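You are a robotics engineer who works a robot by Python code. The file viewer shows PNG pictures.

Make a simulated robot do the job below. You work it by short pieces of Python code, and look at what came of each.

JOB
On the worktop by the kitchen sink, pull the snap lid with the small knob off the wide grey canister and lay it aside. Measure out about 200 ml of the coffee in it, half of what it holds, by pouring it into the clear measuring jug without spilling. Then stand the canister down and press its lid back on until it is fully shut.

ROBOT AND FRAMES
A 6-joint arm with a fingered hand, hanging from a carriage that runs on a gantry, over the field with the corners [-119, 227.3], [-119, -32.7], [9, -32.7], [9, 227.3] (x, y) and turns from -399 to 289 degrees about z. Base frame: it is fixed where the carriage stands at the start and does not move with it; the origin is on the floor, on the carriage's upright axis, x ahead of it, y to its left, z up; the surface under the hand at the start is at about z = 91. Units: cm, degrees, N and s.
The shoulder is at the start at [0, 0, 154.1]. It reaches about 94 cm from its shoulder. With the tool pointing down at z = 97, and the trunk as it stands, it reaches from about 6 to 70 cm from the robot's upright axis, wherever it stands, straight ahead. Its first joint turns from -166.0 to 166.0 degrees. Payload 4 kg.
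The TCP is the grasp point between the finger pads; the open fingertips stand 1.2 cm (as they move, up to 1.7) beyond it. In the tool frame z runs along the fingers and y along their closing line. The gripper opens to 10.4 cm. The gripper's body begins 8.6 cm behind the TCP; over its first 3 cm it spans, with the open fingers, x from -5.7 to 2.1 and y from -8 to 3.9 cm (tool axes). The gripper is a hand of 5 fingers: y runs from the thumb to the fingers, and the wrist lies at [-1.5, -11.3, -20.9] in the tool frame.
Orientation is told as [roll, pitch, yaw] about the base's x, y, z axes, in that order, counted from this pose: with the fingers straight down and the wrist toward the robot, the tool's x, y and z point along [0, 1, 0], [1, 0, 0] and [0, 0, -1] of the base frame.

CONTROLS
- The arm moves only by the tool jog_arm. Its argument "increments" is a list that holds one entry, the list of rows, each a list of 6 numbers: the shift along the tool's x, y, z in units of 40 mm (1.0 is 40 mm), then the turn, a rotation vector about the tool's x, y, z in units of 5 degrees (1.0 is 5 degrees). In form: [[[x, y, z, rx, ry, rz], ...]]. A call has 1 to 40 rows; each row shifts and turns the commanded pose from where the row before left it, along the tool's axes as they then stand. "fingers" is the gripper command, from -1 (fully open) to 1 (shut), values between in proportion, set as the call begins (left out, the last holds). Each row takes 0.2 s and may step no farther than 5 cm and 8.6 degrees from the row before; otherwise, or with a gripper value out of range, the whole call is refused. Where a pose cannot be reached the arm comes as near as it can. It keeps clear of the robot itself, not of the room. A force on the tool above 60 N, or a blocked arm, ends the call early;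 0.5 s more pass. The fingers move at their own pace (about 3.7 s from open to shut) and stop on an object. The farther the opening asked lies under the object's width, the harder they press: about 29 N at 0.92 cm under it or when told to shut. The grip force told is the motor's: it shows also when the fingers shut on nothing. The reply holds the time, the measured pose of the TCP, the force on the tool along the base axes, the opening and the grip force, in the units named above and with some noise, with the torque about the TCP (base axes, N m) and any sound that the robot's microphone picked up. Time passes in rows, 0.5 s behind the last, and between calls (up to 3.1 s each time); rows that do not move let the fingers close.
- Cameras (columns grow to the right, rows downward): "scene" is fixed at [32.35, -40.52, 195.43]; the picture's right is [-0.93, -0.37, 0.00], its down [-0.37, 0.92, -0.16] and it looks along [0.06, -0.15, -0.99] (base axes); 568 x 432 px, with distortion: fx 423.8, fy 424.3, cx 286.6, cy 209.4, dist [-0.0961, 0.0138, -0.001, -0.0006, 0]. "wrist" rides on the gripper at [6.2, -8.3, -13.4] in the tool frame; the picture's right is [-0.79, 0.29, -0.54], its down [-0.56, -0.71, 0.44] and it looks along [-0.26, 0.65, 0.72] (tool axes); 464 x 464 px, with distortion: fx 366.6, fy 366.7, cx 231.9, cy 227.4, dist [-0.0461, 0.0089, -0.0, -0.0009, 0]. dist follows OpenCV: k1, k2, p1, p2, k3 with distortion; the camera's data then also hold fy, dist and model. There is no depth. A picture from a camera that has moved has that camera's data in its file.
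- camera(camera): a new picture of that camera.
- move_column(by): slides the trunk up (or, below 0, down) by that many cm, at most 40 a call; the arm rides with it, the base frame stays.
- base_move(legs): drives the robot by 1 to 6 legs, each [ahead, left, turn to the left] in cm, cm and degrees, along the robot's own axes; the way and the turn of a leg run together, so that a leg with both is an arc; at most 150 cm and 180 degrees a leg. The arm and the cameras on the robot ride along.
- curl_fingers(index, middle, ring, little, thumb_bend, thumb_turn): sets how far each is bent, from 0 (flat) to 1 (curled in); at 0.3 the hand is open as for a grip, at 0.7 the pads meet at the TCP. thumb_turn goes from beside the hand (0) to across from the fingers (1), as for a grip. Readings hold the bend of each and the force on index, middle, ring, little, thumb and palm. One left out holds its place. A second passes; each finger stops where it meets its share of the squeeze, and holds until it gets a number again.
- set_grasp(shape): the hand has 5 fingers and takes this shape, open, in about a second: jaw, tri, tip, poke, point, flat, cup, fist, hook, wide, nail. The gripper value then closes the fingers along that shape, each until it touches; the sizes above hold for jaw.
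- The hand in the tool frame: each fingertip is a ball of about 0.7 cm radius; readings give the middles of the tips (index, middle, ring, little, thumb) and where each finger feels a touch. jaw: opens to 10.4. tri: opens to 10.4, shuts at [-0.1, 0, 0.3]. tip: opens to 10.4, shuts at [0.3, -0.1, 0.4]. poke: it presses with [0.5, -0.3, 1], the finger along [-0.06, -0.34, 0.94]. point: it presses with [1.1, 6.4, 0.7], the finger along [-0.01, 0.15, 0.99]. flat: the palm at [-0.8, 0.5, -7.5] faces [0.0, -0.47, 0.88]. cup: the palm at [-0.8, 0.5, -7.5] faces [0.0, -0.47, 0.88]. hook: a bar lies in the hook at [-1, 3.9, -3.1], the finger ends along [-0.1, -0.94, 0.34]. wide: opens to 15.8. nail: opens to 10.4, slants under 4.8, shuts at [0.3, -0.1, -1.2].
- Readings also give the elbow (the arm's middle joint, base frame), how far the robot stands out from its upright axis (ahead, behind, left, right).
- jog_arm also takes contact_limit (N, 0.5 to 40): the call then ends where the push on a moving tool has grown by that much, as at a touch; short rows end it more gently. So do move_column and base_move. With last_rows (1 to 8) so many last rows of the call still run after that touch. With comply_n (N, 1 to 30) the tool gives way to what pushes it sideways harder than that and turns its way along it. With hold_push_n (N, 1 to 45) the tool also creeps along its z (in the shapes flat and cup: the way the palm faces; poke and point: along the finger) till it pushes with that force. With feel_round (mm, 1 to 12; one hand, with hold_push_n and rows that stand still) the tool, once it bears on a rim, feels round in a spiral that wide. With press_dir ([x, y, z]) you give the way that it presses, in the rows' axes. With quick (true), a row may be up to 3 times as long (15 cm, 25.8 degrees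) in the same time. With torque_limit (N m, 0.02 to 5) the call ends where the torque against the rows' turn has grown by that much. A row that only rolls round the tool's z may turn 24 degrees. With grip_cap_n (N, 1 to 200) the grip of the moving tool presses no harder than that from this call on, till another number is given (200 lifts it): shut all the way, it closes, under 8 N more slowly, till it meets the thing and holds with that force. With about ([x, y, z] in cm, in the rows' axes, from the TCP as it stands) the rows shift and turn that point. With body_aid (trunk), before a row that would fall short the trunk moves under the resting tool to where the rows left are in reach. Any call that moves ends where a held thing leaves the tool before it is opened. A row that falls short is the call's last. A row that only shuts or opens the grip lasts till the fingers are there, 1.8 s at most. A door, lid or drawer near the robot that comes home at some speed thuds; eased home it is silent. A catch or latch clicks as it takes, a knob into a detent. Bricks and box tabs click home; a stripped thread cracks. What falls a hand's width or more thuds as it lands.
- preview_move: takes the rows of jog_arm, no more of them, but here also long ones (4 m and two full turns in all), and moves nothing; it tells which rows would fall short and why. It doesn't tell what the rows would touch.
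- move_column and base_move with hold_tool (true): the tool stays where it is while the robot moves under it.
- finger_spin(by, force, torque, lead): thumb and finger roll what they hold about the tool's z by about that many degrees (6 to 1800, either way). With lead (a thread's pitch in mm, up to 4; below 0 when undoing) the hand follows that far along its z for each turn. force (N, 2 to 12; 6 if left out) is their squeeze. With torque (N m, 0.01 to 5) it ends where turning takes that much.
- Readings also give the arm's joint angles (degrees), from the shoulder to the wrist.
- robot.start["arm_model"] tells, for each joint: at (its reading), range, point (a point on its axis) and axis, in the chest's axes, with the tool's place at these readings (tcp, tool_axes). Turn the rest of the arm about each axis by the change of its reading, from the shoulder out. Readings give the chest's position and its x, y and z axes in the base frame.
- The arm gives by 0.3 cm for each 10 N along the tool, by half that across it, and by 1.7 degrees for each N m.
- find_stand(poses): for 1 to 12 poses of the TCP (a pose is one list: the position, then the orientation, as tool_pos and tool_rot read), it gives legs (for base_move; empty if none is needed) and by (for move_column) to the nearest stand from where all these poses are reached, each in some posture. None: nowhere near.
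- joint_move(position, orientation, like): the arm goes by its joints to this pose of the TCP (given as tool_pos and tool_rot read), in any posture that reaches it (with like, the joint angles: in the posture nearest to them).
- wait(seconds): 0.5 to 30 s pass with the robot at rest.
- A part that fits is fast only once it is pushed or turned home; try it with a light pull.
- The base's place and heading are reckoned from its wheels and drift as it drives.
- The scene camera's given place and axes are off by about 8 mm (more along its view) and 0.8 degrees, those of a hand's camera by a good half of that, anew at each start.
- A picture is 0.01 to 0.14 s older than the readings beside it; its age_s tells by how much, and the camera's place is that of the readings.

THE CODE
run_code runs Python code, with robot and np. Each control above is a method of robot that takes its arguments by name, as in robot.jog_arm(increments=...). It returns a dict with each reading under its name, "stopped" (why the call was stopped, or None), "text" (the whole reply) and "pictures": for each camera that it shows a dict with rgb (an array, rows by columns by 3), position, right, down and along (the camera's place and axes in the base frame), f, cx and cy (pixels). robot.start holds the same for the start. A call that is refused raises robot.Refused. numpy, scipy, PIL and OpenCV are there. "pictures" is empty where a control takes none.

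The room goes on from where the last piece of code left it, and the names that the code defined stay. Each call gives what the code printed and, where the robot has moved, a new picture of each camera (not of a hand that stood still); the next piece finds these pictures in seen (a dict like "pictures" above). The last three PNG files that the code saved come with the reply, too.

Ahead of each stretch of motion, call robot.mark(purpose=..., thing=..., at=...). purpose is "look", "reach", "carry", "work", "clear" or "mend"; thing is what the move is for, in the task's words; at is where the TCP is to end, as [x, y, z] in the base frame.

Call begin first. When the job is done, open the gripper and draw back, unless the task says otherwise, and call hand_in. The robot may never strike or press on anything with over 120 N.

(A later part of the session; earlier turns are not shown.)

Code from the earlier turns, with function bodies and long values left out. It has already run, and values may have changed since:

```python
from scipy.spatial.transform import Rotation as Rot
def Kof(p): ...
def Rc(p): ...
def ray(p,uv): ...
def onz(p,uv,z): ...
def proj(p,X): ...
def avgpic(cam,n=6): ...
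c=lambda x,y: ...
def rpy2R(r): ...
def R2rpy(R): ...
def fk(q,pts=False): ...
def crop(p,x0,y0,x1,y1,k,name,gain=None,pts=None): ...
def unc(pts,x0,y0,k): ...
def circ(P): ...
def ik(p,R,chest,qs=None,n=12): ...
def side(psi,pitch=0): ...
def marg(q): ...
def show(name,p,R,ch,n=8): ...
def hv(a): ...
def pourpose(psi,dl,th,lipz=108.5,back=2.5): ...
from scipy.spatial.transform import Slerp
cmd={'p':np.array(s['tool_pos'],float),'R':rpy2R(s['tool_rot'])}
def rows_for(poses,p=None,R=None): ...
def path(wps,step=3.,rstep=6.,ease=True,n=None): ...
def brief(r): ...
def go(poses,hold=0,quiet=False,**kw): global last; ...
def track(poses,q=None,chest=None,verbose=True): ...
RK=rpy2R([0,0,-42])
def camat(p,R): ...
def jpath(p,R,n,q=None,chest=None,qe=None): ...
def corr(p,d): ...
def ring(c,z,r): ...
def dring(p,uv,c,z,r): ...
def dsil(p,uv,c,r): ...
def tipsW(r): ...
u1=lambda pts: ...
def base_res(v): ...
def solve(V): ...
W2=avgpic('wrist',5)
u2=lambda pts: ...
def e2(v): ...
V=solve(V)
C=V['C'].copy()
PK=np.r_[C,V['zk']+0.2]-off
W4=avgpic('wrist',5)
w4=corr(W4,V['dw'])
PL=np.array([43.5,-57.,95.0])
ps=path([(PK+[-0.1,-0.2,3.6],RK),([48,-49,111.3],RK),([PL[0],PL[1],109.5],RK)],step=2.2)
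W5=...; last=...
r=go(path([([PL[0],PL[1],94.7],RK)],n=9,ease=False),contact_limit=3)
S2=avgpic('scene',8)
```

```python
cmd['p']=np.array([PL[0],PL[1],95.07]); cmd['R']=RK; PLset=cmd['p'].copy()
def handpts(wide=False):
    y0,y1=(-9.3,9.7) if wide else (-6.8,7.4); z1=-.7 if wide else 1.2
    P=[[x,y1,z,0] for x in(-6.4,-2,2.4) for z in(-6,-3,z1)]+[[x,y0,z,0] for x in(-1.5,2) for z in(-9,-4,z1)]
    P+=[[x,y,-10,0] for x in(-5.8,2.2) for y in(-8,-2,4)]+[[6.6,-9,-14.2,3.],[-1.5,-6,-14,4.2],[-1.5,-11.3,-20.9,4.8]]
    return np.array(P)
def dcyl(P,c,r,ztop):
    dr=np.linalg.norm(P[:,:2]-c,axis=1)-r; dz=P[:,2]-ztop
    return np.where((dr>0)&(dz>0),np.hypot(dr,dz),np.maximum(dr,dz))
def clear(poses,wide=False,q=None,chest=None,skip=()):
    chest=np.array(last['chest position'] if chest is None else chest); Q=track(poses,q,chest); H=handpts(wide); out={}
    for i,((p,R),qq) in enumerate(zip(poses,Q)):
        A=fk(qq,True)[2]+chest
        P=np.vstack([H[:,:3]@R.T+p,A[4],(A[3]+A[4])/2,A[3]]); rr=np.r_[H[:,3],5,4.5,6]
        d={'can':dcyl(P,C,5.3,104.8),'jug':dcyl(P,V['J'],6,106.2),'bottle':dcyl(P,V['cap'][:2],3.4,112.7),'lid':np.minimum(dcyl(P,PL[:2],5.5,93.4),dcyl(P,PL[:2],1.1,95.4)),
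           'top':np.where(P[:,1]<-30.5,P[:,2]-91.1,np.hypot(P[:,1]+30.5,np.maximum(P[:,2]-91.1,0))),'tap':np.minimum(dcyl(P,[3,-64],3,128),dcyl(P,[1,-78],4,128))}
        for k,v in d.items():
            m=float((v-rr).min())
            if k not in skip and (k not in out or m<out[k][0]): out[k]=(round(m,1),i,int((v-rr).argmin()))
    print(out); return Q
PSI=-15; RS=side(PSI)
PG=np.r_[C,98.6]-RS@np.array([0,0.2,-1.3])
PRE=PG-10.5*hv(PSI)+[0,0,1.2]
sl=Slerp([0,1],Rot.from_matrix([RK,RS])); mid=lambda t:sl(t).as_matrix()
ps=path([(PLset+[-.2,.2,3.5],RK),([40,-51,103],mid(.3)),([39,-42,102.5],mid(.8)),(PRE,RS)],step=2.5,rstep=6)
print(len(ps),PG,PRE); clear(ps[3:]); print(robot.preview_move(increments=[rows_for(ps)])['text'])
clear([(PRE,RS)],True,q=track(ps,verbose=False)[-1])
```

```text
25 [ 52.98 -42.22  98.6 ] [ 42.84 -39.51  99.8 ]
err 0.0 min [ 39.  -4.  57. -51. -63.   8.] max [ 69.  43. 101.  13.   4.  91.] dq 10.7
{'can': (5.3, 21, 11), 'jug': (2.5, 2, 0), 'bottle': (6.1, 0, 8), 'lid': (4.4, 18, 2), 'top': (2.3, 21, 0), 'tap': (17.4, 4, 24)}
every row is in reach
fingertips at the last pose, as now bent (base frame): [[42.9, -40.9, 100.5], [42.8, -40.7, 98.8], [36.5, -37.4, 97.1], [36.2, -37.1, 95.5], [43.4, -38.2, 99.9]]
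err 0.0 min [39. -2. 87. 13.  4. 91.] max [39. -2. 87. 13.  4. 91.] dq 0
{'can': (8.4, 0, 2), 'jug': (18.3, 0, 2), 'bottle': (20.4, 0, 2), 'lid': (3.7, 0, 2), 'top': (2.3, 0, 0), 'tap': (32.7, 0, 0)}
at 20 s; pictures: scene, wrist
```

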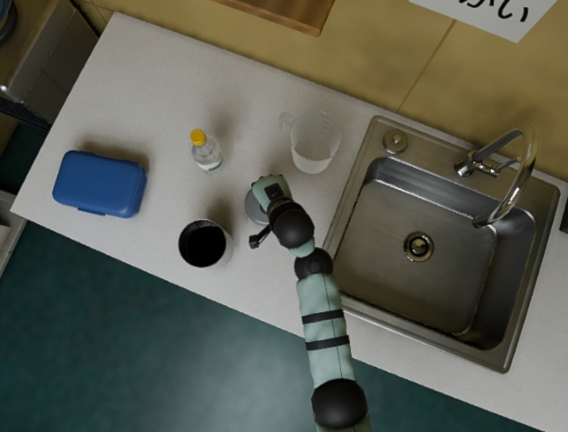

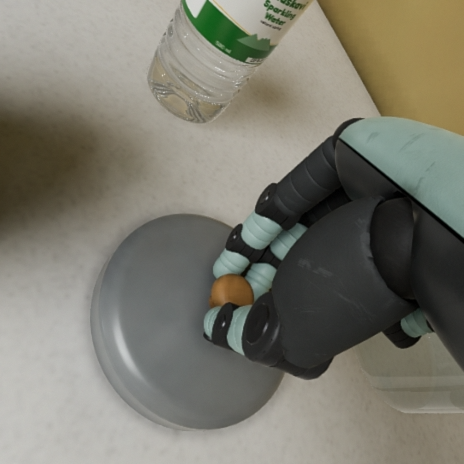

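```python
PRE=PG-10.5*hv(PSI)+[0,0,2.6]
ps=path([(PLset+[-.1,.1,3.5],RK),([40,-51,103.5],mid(.3)),([39,-42,103.5],mid(.8)),(PRE,RS)],step=2.5,rstep=6)
clear(ps[3:])
robot.mark(purpose='clear',thing='the snap lid',at=(PLset+[0,0,3.5]).tolist())
r=go([],hold=1,fingers=0.2)
W8=avgpic('wrist',4); L8=r
if r['width']>3:
    robot.mark(purpose='reach',thing='the wide grey canister',at=PG.tolist())
    r=go(ps,fingers=-1)
    if not r['stopped']:
        r=robot.set_grasp(shape='wide'); last=r; brief(r)
        W9=avgpic('wrist',5); L9=r; S3=avgpic('scene',8)
        crop(corr(W9,V['dw']),0,0,464,464,2,'a.png',pts=np.vstack([ring(C,V['zt'],V['rc'])[::2],ring(C,104.5,V['rc'])[::2],ring(V['J'],V['zj'],V['rj'])[::3]]))
```

```text
err 0.0 min [ 39.  -4.  57. -52. -62.   8.] max [ 69.  44. 102.  13.   2.  90.] dq 11.0
{'can': (5.3, 21, 11), 'jug': (2.5, 2, 0), 'bottle': (6.0, 0, 8), 'lid': (4.4, 0, 11), 'top': (3.7, 21, 0), 'tap': (17.3, 4, 24)}
time: 21.8
tool_pos: [43.43, -57.11, 95.04]
tool_rot: [-0.2, 0.0, -42.0]
contact_force: [0.8, -0.4, 0.0]
mean force: [-0.12, -0.24, 0.32]
wrist_torque: [-0.02, 0.0, 0.03]
width: 4.34
grip_force: 0.1
shape: tri
bend: [0.54, 0.54, 0.95, 0.96, 0.52, 1.0]
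finger forces: [0.0, 0.1, 0.1, 0.0, 0.0, 0.1]
fingertips: [[0.85, 2.75, 0.4], [-0.94, 2.78, 0.36], [-2.67, -0.71, -5.58], [-4.21, -0.91, -6.22], [0.04, -2.91, 0.18]]
joint angles: [58.4, 43.8, 0.0, 49.8, -17.8, -56.5, 1.8]
joints allow a turn about the tool's z of: [50.0, -20.0]
chest position: [0.01, -0.05, 142.23]
time: 27.2
tool_pos: [42.92, -39.63, 101.23]
tool_rot: [90.3, 0.0, -104.8]
contact_force: [0.2, 0.4, -0.5]
wrist_torque: [0.02, -0.01, 0.03]
width: 10.3
grip_force: 0.2
shape: tri
bend: [0.32, 0.3, 0.95, 0.96, 0.3, 0.98]
finger forces: [0.0, 0.1, 0.0, 0.1, 0.0, 0.0]
fingertips: [[1.1, 5.35, 0.44], [-0.99, 6.0, 0.4], [-2.55, -0.68, -5.49], [-4.21, -0.91, -6.22], [-0.02, -5.99, 0.25]]
joint angles: [39.5, -2.1, 0.0, 90.1, 12.3, 2.1, 90.6]
joints allow a turn about the tool's z of: [70.0, -60.0]
chest position: [0.01, -0.05, 142.23]
time: 28.1
tool_pos: [42.89, -39.67, 101.22]
tool_rot: [90.2, 0.0, -104.8]
contact_force: [0.1, -0.4, -0.8]
wrist_torque: [0.02, 0.01, -0.03]
width: 15.52
grip_force: 0.0
shape: wide
bend: [0.12, 0.16, 0.18, 0.08, 0.0, 0.96]
finger forces: [0.1, 0.0, 0.0, 0.0, 0.0, 0.0]
fingertips: [[1.36, 8.46, -1.52], [-0.95, 8.29, -1.39], [-3.21, 7.58, -1.42], [-5.8, 6.99, -3.08], [-0.03, -8.5, -1.39]]
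joint angles: [39.6, -2.1, 0.0, 90.1, 12.2, 2.1, 90.6]
chest position: [0.01, -0.05, 142.23]
at 28 s; pictures: scene, wrist, a.png
```

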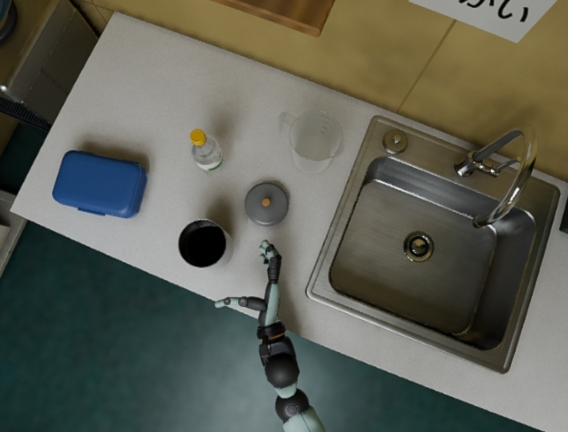

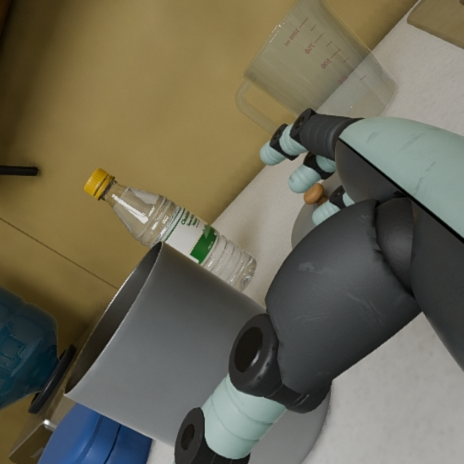

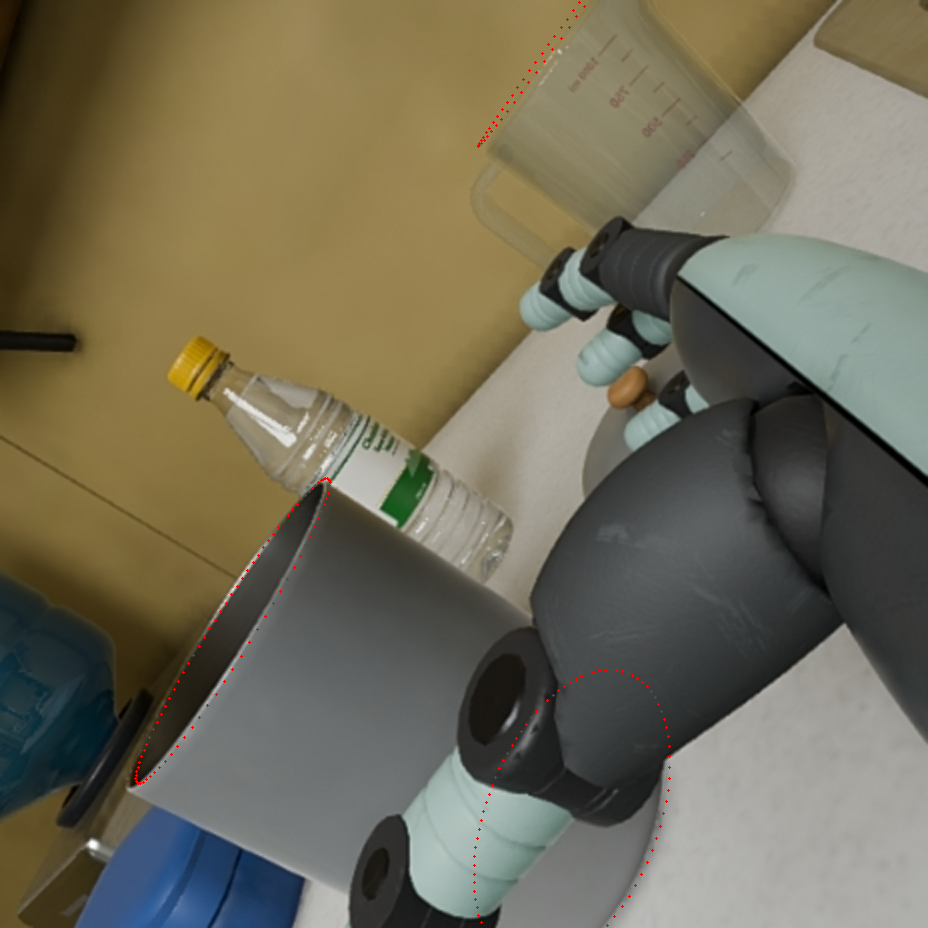

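```python
crop(W9,50,225,250,425,5,'a.png')
crop(W9,225,0,410,140,6,'b.png',gain=(50,170))
crop(W5,250,300,464,464,5,'c.png',gain=(50,180))
```

```text
at 28 s; pictures: a.png, b.png, c.png
```

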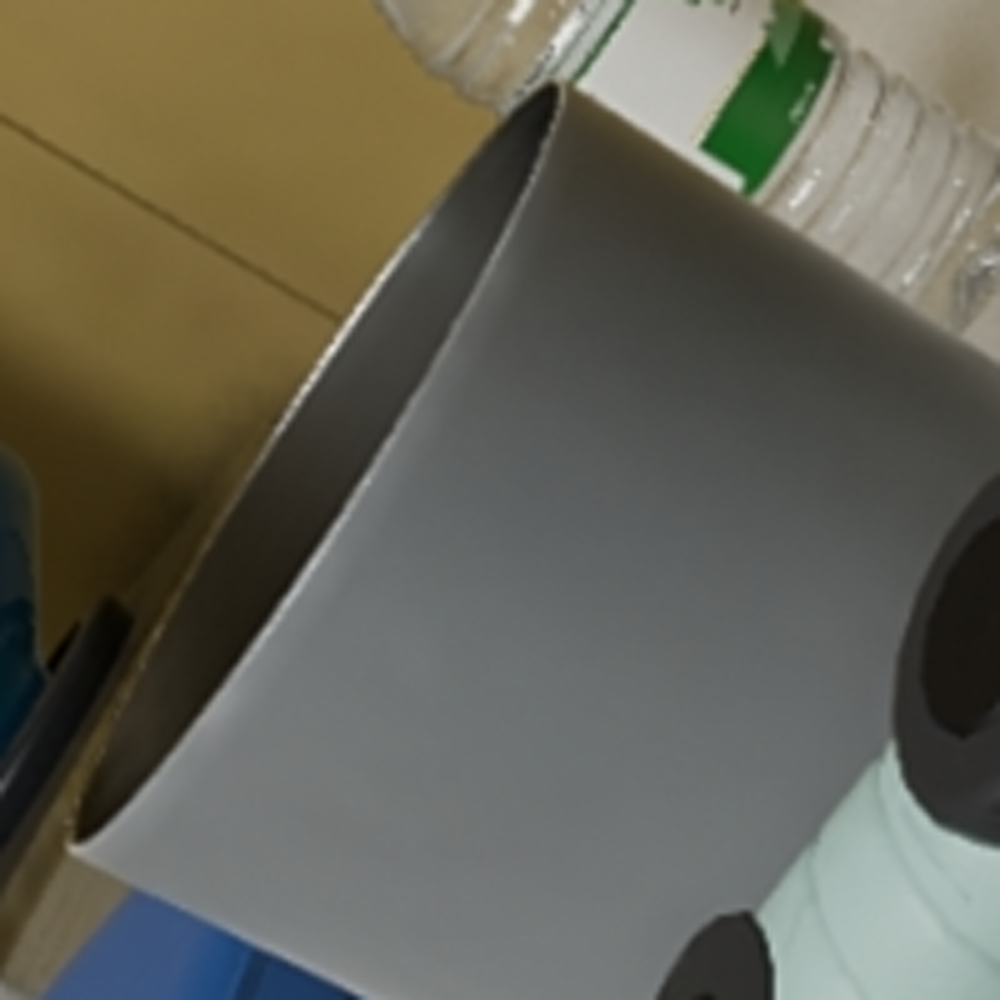

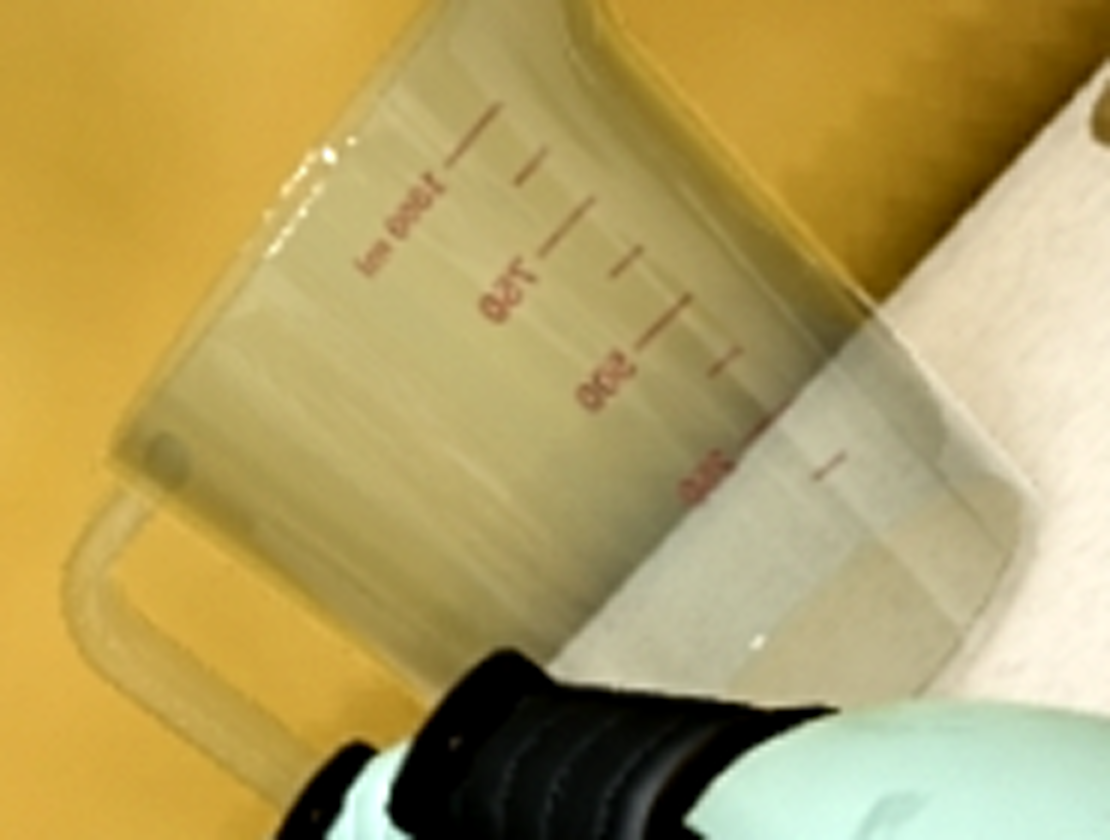

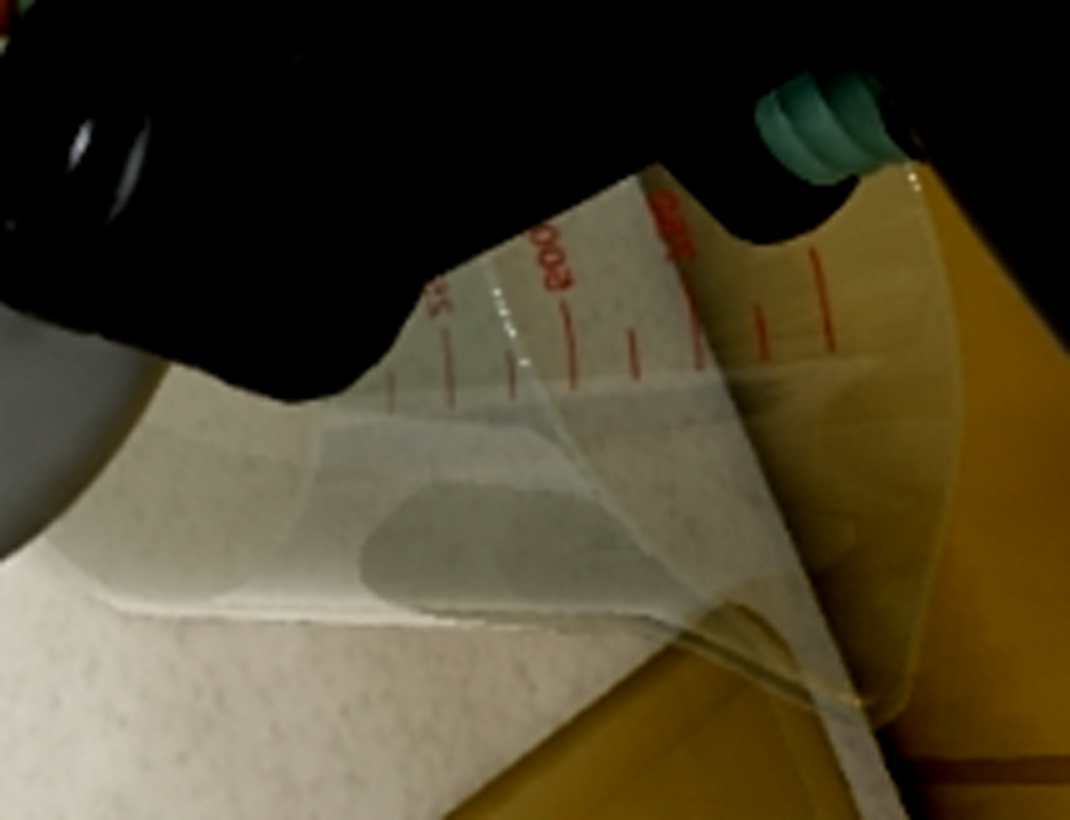

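```python
ua=lambda p:unc(p,50,225,5); ub=lambda p:unc(p,225,0,6); uc=lambda p:unc(p,250,300,5); ud=lambda p:unc(p,334,310,7); us=lambda p:unc(p,165,205,12)
V.update(C2=C+[0,.2],zr=104.55,ri=5.1,zq=96.2,m125=np.array([36.5,-78,93.]),m250=np.array([36.5,-78,94.5]),m500=np.array([36.5,-78,97.]),m1000=np.array([36.5,-78,103.]))
def e3(v):
    w9,w5,w2,sc=corr(W9,v['dw']),corr(W5,v['dw']),corr(W2,v['dw']),corr(S2,v['ds']); o=[]
    o+=[dring(w9,ua([(500,128),(415,232),(375,285),(330,352),(290,413),(140,662),(555,115),(530,180),(458,320),(370,475),(300,583),(215,700),(130,805)]),v['C2'],v['zr'],(v['rc']+v['ri'])/2)/.7]
    o+=[dsil(w9,ua([(580,93),(700,163),(850,262),(100,868),(240,937),(350,993)]),v['C2'],v['rc'])/.7,dsil(w9,ua([(556,85),(78,842)]),v['C2'],v['ri'])/.7]
    o+=[dring(w9,unc([(662,790),(655,840),(635,885),(607,922)],0,0,2),v['C2'],v['zt']+.1,v['rc']-.05)/1.5]
    o+=[dring(sc,us([(162,465),(215,298),(330,205),(450,180),(690,305),(733,460),(690,620),(560,725),(440,750),(300,712),(200,615)]),v['C2'],v['zr'],v['ri'])/.5]
    o+=[dring(sc,us([(275,440),(300,360),(350,305),(440,265),(520,252),(285,620),(340,695)]),v['C2'],v['zq'],v['ri'])/1]
    o+=[dring(w5,uc([(497,293),(510,332),(524,362),(570,450),(640,537),(700,597),(915,182),(950,290),(961,400),(950,500)]),v['J'],v['zj'],v['rj'])]
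    o+=[dring(w9,ub([(290,187),(312,158),(200,320),(130,410),(400,60)]),v['J'],v['zj'],v['rj'])/2,dring(w9,ub([(272,251),(295,220),(322,186)]),v['J'],v['zj'],v['rj'])/1.5,dsil(w9,ub([(108,462)]),v['J'],v['rj']+.1)/1.5]
    o+=[dring(w9,ub([(1033,515),(1015,575),(975,635),(925,692)]),v['J'],v['zt']+.1,v['rjb'])/2]
    o+=[(proj(w9,[v['m125'],v['m500'],v['m1000'],v['m250']])-ub([(830,467),(664,321),(474,135),(760,432)])).ravel()/.7]
    o+=[(proj(w5,[v['m125'],v['m250'],v['m500'],v['m1000']])-uc([(392,392),(450,368),(571,343),(824,300)])).ravel()/.7]
    o+=[(proj(w2,[v['m125'],v['m250'],v['m500']])-ud([(607,686),(685,657),(854,641)])).ravel()/.7]
    return o
extra=[e2,e3]; V=solve(V)
def held(th,r,H):
    x=np.linspace(-r,r,2001); h=np.clip(H-(r-x)*np.tan(np.radians(th)),0,None); return np.trapezoid(2*np.sqrt(r*r-x*x)*h,x) if hasattr(np,'trapezoid') else np.trapz(2*np.sqrt(r*r-x*x)*h,x)
for rr,H in((V['ri'],V['zr']-V['zt']-.15),(V['ri']-.1,V['zr']-V['zt']-.4)):
    print(rr,H,{th:int(held(th,rr,H)) for th in range(52,78,2)})
```

```text
dw [-0.03  0.37 -0.16 -0.02  0.36 -0.39] +- [0.05 0.05 0.13 0.08 0.1  0.11]
ds [ 0.12  0.17  1.21 -0.59 -0.32  0.03] +- [0.36 0.41 0.32 0.24 0.21 0.15]
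zt 91.22 +- 0.06
C [ 51.72 -42.06] +- [0.05 0.08]
rc 5.23 +- 0.02
rl 5.45 +- 0.03
zl 103.23 +- 0.09
zs 104.74 +- 0.12
zk 106.99 +- 0.09
cap [ 59.81 -61.39 112.66] +- [0.12 0.17 0.14]
plug [ 19.35 -84.5   93.54] +- [0.18 0.29 0.29]
c1 [ 26.41 -40.11  90.81] +- [0.19 0.13 0.33]
ye -30.67 +- 0.12
J [ 37.85 -73.15] +- [0.08 0.12]
rjb 5.06 +- 0.07
rj 5.83 +- 0.04
zj 105.51 +- 0.09
C2 [ 51.69 -41.89] +- [0.06 0.1 ]
zr 104.62 +- 0.05
ri 5.11 +- 0.03
zq 96.55 +- 0.58
m125 [ 35.39 -77.75  93.17] +- [0.07 0.22 0.15]
m250 [ 35.69 -77.83  94.86] +- [0.07 0.22 0.15]
m500 [ 35.54 -78.18  97.79] +- [0.07 0.21 0.13]
m1000 [ 35.36 -78.47 103.17] +- [0.07 0.22 0.12]
rms [0.8, 1.0, 0.7, 0.6, 0.6, 0.5, 0.7, 0.5, 0.5, 0.3, 1.0, 0.6, 0.8, 0.3, 0.5, 1.4, 0.9, 0.9, 0.2, 0.2, 0.5, 0.4, 0.2, 0.3, 0.2, 0.2, 0.5, 0.5, 0.9, 0.4, 0.4, 0.5, 0.9, 0.4, 0.6, 0.8, 0.5, 0.4, 0.6, 0.1, 1.3, 1.2, 0.6, 0.4, 0.3]
5.110063970234857 13.248557544504555 {52: 550, 54: 510, 56: 469, 58: 429, 60: 390, 62: 352, 64: 315, 66: 279, 68: 245, 70: 213, 72: 182, 74: 153, 76: 125}
5.0100639702348575 12.998557544504555 {52: 519, 54: 481, 56: 443, 58: 405, 60: 368, 62: 332, 64: 297, 66: 263, 68: 231, 70: 201, 72: 172, 74: 144, 76: 118}
at 28 s; pictures: none, as the robot has not moved
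```

```python
C=V['C2'].copy(); J=V['J'].copy()
Rn=rpy2R(last['tool_rot']); pn=np.array(last['tool_pos'])
cc=pn+Rn@np.array([0,0.1,-1.5])
crop(corr(S3,V['ds']),195,225,315,345,8,'a.png',gain=(0,170),pts=np.vstack([ring(cc[:2],cc[2],5.23)[::2],tipsW(last),pn,pn+Rn@np.array([-.8,.5,-7.5])]))
crop(corr(W9,V['dw']),0,0,464,464,2,'b.png',pts=np.vstack([ring(cc[:2],cc[2],5.23)[::2],ring(cc[:2],cc[2]+6,5.23)[::2],tipsW(last)]))
```

```text
at 28 s; pictures: a.png, b.png
```

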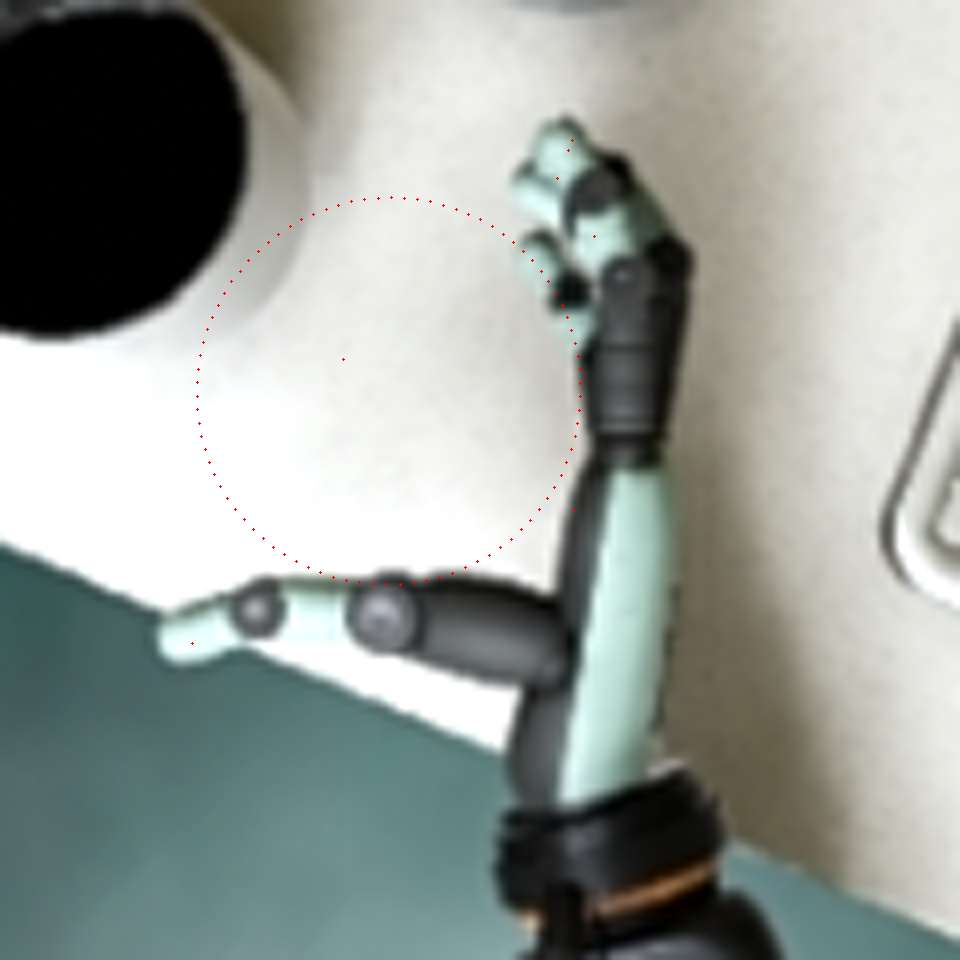

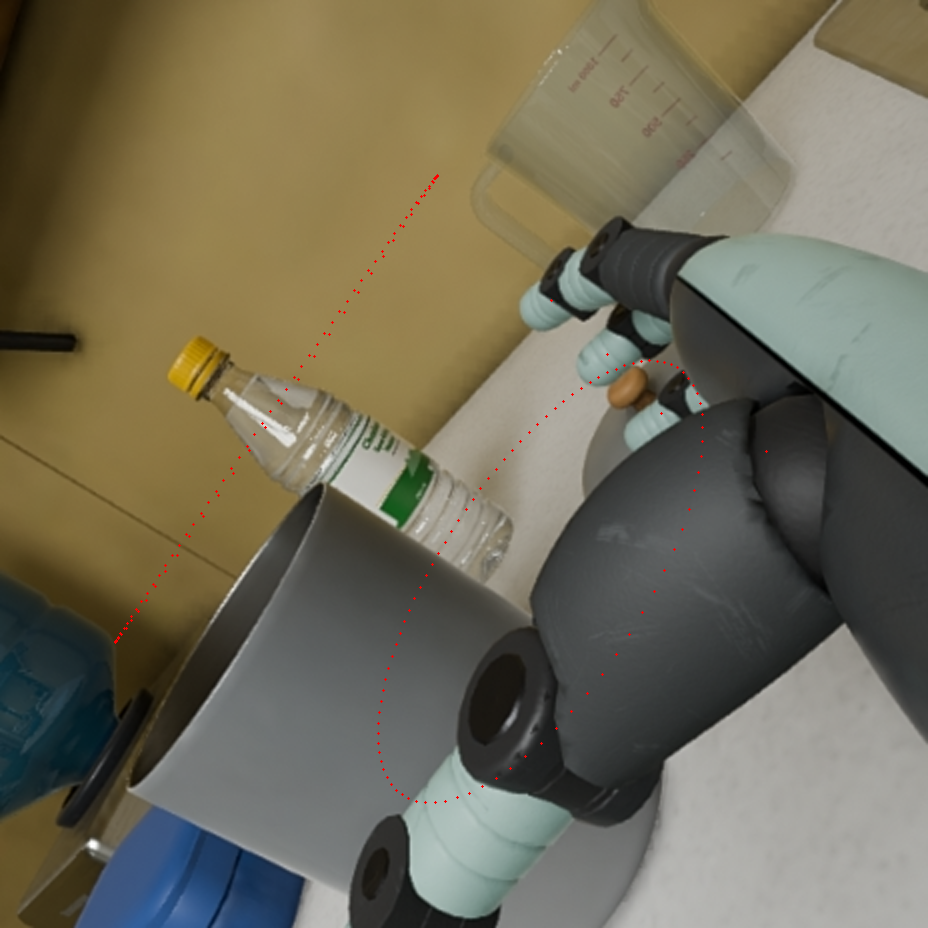

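```python
PG=np.r_[C,98.9]-RS@np.array([0,0.25,-1.25])
robot.mark(purpose='reach',thing='the wide grey canister',at=PG.tolist())
ps=path([(PG-3*hv(PSI)+[0,0,.3],RS),(PG,RS)],step=1.2)
clear(ps,True,skip=('can',))
r=go(ps,hold=4)
W10=avgpic('wrist',5); L10=r; S4=avgpic('scene',5)
crop(corr(S4,V['ds']),155,200,275,320,8,'a.png',gain=(0,170),pts=np.vstack([ring(C,V['zr'],5.23)[::2],tipsW(last)]))
```

```text
err 0.0 min [32. -2. 65. 13.  2. 90.] max [39. 15. 90. 20. 10. 94.] dq 2.8
{'jug': (18.3, 5, 2), 'bottle': (10.9, 11, 2), 'lid': (1.8, 8, 1), 'top': (1.4, 10, 0), 'tap': (32.9, 0, 0)}
time: 31.5
tool_pos: [52.9, -42.06, 98.98]
tool_rot: [90.2, 0.0, -104.8]
contact_force: [0.2, -0.3, 0.4]
mean force: [-0.09, 0.33, -0.21]
wrist_torque: [-0.02, -0.02, 0.0]
width: 15.74
grip_force: 0.0
shape: wide
bend: [0.12, 0.14, 0.1, 0.0, 0.0, 0.96]
finger forces: [0.1, 0.1, 0.0, 0.0, 0.0, 0.0]
fingertips: [[1.42, 8.56, -1.66], [-0.99, 8.61, -1.57], [-3.37, 8.57, -1.96], [-6.03, 7.78, -4.05], [0.05, -8.55, -1.51]]
joint angles: [32.4, 14.4, 0.0, 65.4, 19.6, 9.7, 93.5]
joints allow a turn about the tool's z of: [70.0, -50.0]
chest position: [0.01, -0.05, 142.23]
at 32 s; pictures: scene, wrist, a.png
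```

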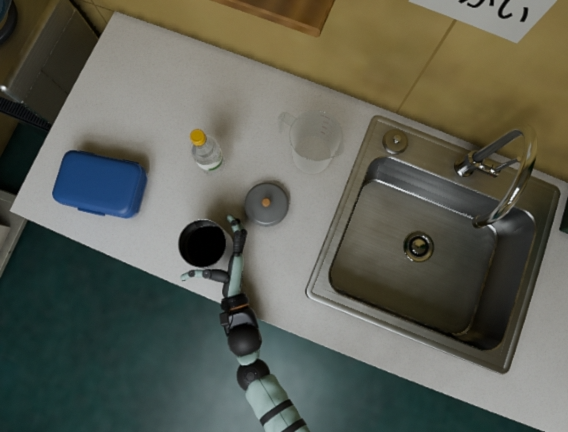

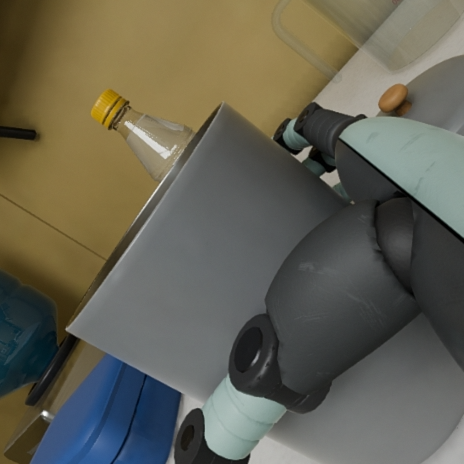

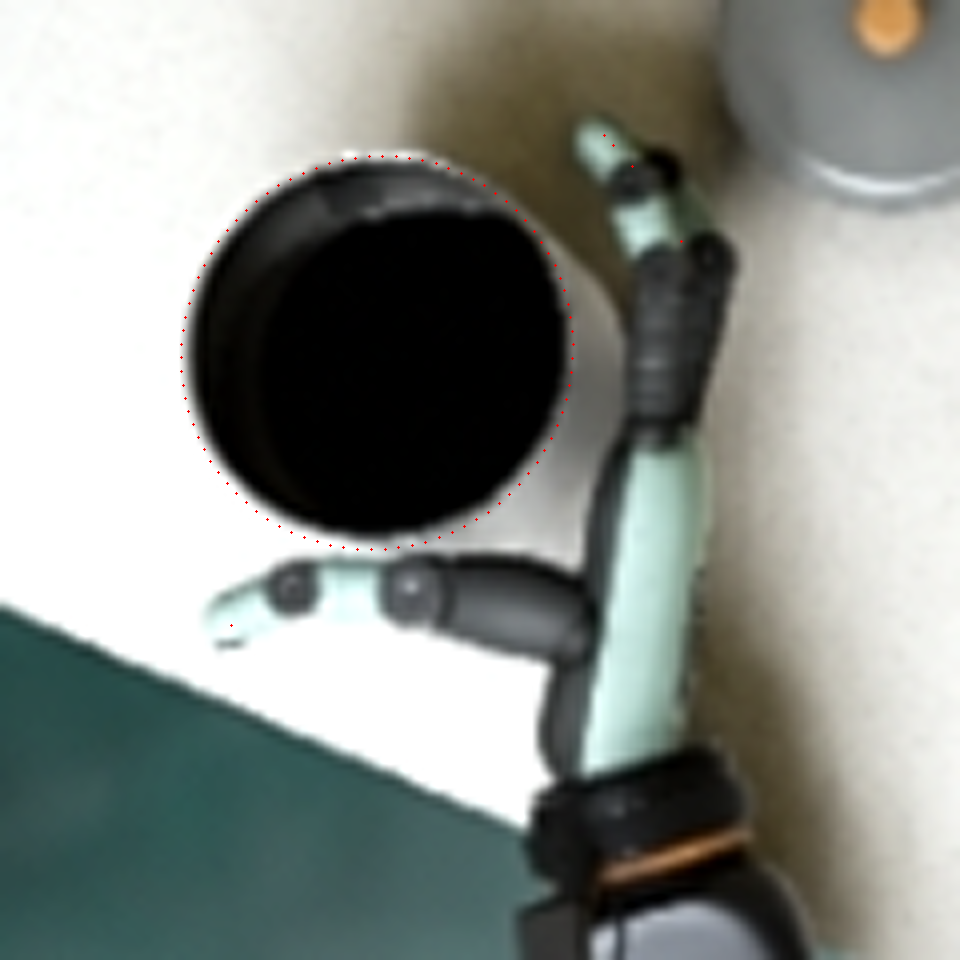

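```python
r=robot.wait(seconds=2); print({k:r[k] for k in r if 'force' in k or 'torque' in k}); F0=r
r=go([],hold=10,fingers=1.0,grip_cap_n=200)
W11=avgpic('wrist',5); L11=r; S5=avgpic('scene',5)
crop(corr(S5,V['ds']),155,200,275,320,8,'a.png',gain=(0,170),pts=np.vstack([ring(C,V['zr'],5.23)[::2],tipsW(last)]))
crop(corr(W11,V['dw']),0,0,464,464,2,'b.png',pts=np.vstack([ring(C,V['zr'],5.23)[::2],ring(C,V['zt'],5.23)[::2]]))
```

```text
{'contact_force': [0.1, -0.2, 0.0], 'mean force': [0.03, 0.01, -0.13], 'wrist_torque': [0.01, 0.01, 0.01], 'grip_force': 0.0, 'finger forces': [0.0, 0.0, 0.0, 0.0, 0.1, 0.0]}
time: 38.2
tool_pos: [52.9, -42.01, 99.01]
tool_rot: [90.4, 0.1, -104.7]
contact_force: [-0.5, 2.3, 0.9]
mean force: [-0.44, 0.46, 0.7]
wrist_torque: [-0.08, -0.07, 0.02]
width: 10.47
grip_force: 28.7
shape: wide
bend: [0.29, 0.35, 0.33, 0.26, 0.35, 0.97]
finger forces: [35.3, 18.9, 7.2, 0.3, 59.1, 0.0]
fingertips: [[1.12, 6.14, 0.14], [-1.04, 5.31, 0.49], [-3.11, 5.51, 0.14], [-5.61, 5.9, -2.08], [0.13, -6.38, 0.03]]
touch: [[1.09, 4.91, -2.51], [-0.98, 4.93, 0.33], [-3.12, 5.11, -0.23], [-5.39, 4.17, -3.98], [0.17, -4.91, -2.86]]
joint angles: [32.4, 14.4, 0.0, 65.4, 19.7, 9.9, 93.6]
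joints allow a turn about the tool's z of: [70.0, -50.0]
chest position: [0.02, -0.04, 142.23]
at 38 s; pictures: scene, wrist, a.png, b.png
```

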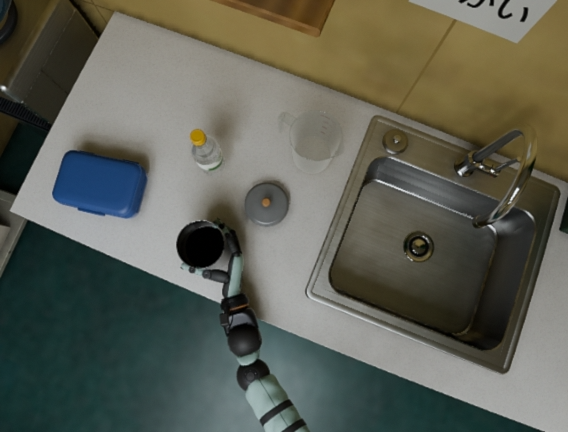

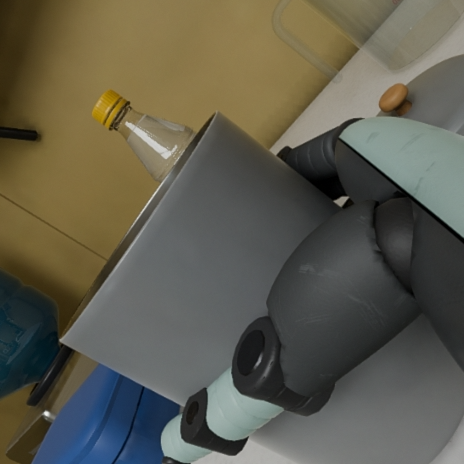

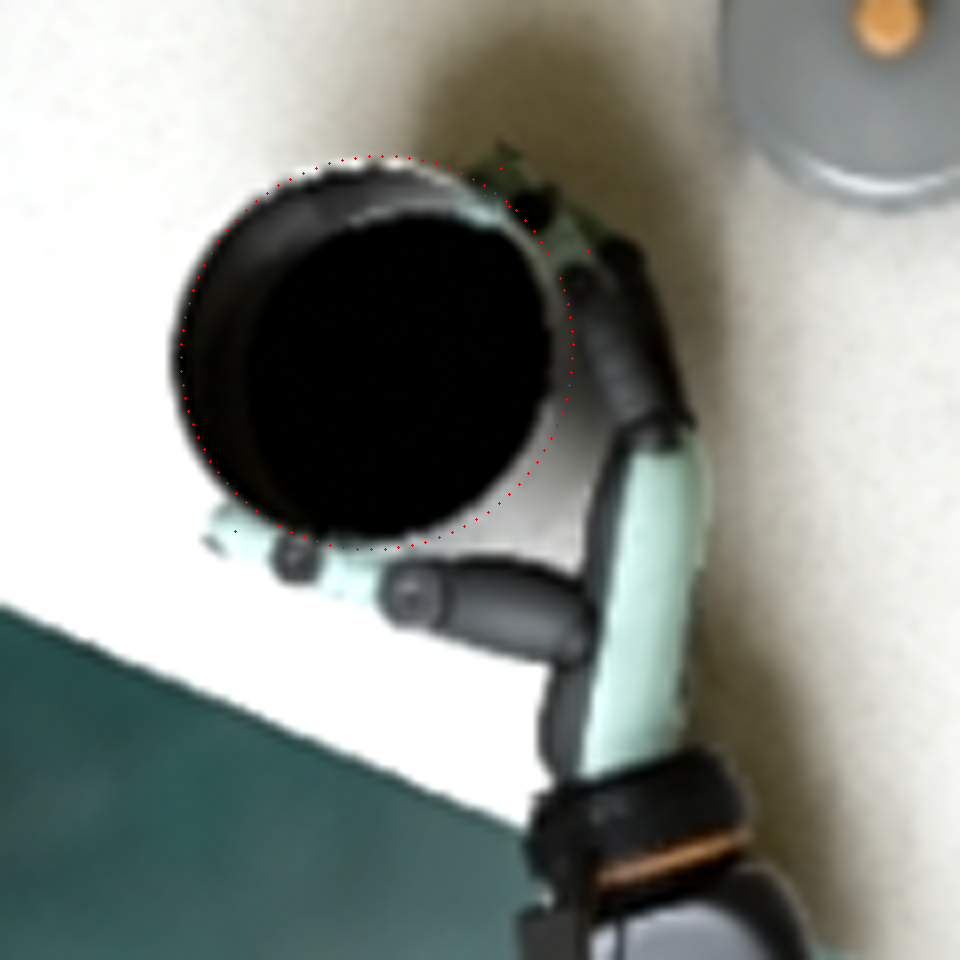

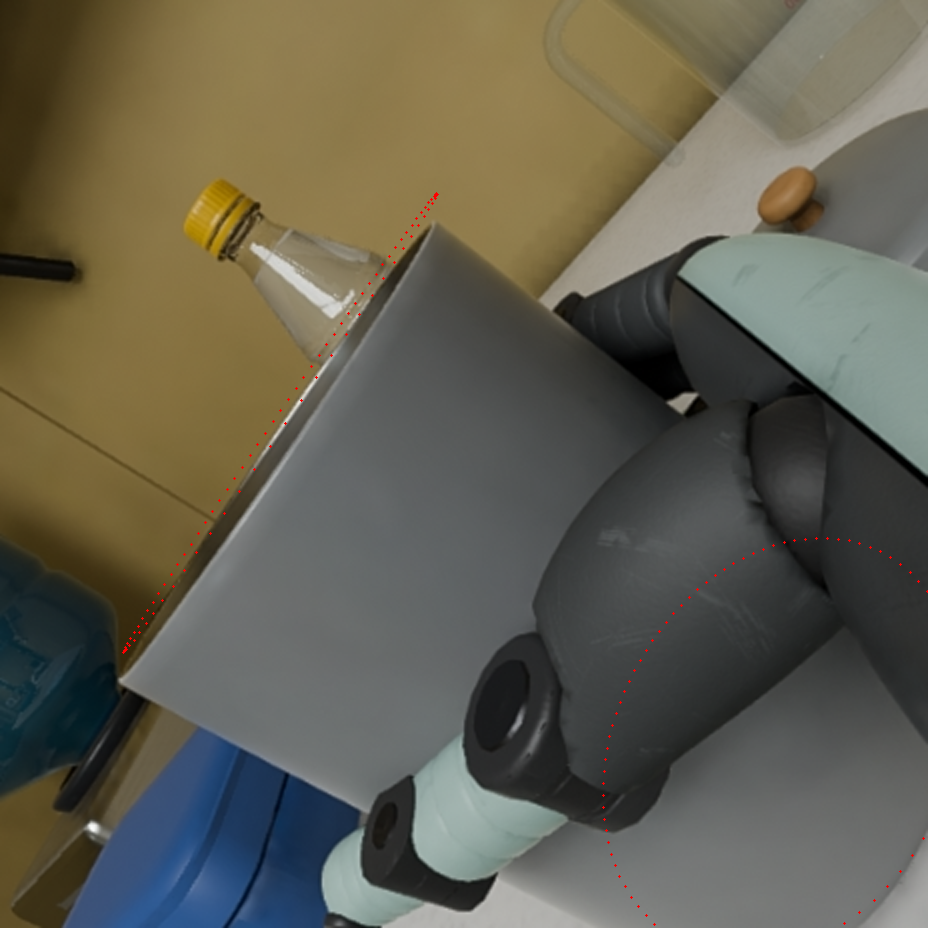

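```python
robot.mark(purpose='carry',thing='the canister of coffee to the measuring jug',at=[33,-70.5,108])
r=go(path([(PG+[0,0,1.5],RS),(PG+[-.5,-.5,6],RS)],step=1.))
r=robot.wait(seconds=3); F1=r; last=r; brief(r)
W12=avgpic('wrist',5); L12=r
crop(W10,40,80,340,380,3,'a.png')
crop(W12,0,0,464,464,2,'b.png')
```

```text
time: 40.3
tool_pos: [52.43, -42.63, 104.91]
tool_rot: [90.2, 0.0, -104.8]
contact_force: [-0.3, -0.4, -5.7]
wrist_torque: [-0.02, -0.02, 0.01]
width: 10.49
grip_force: 28.6
shape: wide
bend: [0.29, 0.35, 0.33, 0.29, 0.34, 0.97]
finger forces: [35.0, 19.1, 6.4, 6.1, 61.7, 0.0]
fingertips: [[1.12, 6.14, 0.14], [-1.04, 5.31, 0.49], [-3.04, 5.54, 0.15], [-5.51, 5.61, -2.02], [0.13, -6.38, 0.03]]
touch: [[1.1, 4.88, -2.49], [-0.96, 4.94, 0.3], [-3.09, 5.13, -0.23], [-5.48, 4.87, -2.59], [0.19, -4.89, -2.88]]
joint angles: [33.7, 12.2, 0.0, 79.2, 18.1, -1.2, 89.7]
joints allow a turn about the tool's z of: [70.0, -60.0]
chest position: [-0.01, -0.03, 142.22]
time: 43.3
tool_pos: [52.43, -42.63, 104.9]
tool_rot: [90.2, 0.0, -104.8]
contact_force: [-0.4, -1.4, -5.9]
mean force: [0.23, 0.01, -6.22]
wrist_torque: [0.01, -0.08, 0.02]
width: 10.51
grip_force: 29.3
shape: wide
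bend: [0.29, 0.35, 0.32, 0.28, 0.34, 0.97]
finger forces: [36.0, 18.7, 6.4, 5.5, 61.8, 0.1]
fingertips: [[1.12, 6.14, 0.14], [-1.04, 5.31, 0.49], [-3.1, 5.52, 0.24], [-5.5, 5.65, -1.97], [0.01, -6.41, 0.08]]
touch: [[1.12, 4.85, -2.46], [-0.95, 5.0, 0.28], [-3.07, 5.08, -0.18], [-5.37, 4.2, -3.92], [0.21, -4.88, -2.72]]
joint angles: [33.7, 12.2, 0.0, 79.2, 18.1, -1.1, 89.7]
chest position: [-0.02, -0.03, 142.22]
at 43 s; pictures: scene, wrist, a.png, b.png
```

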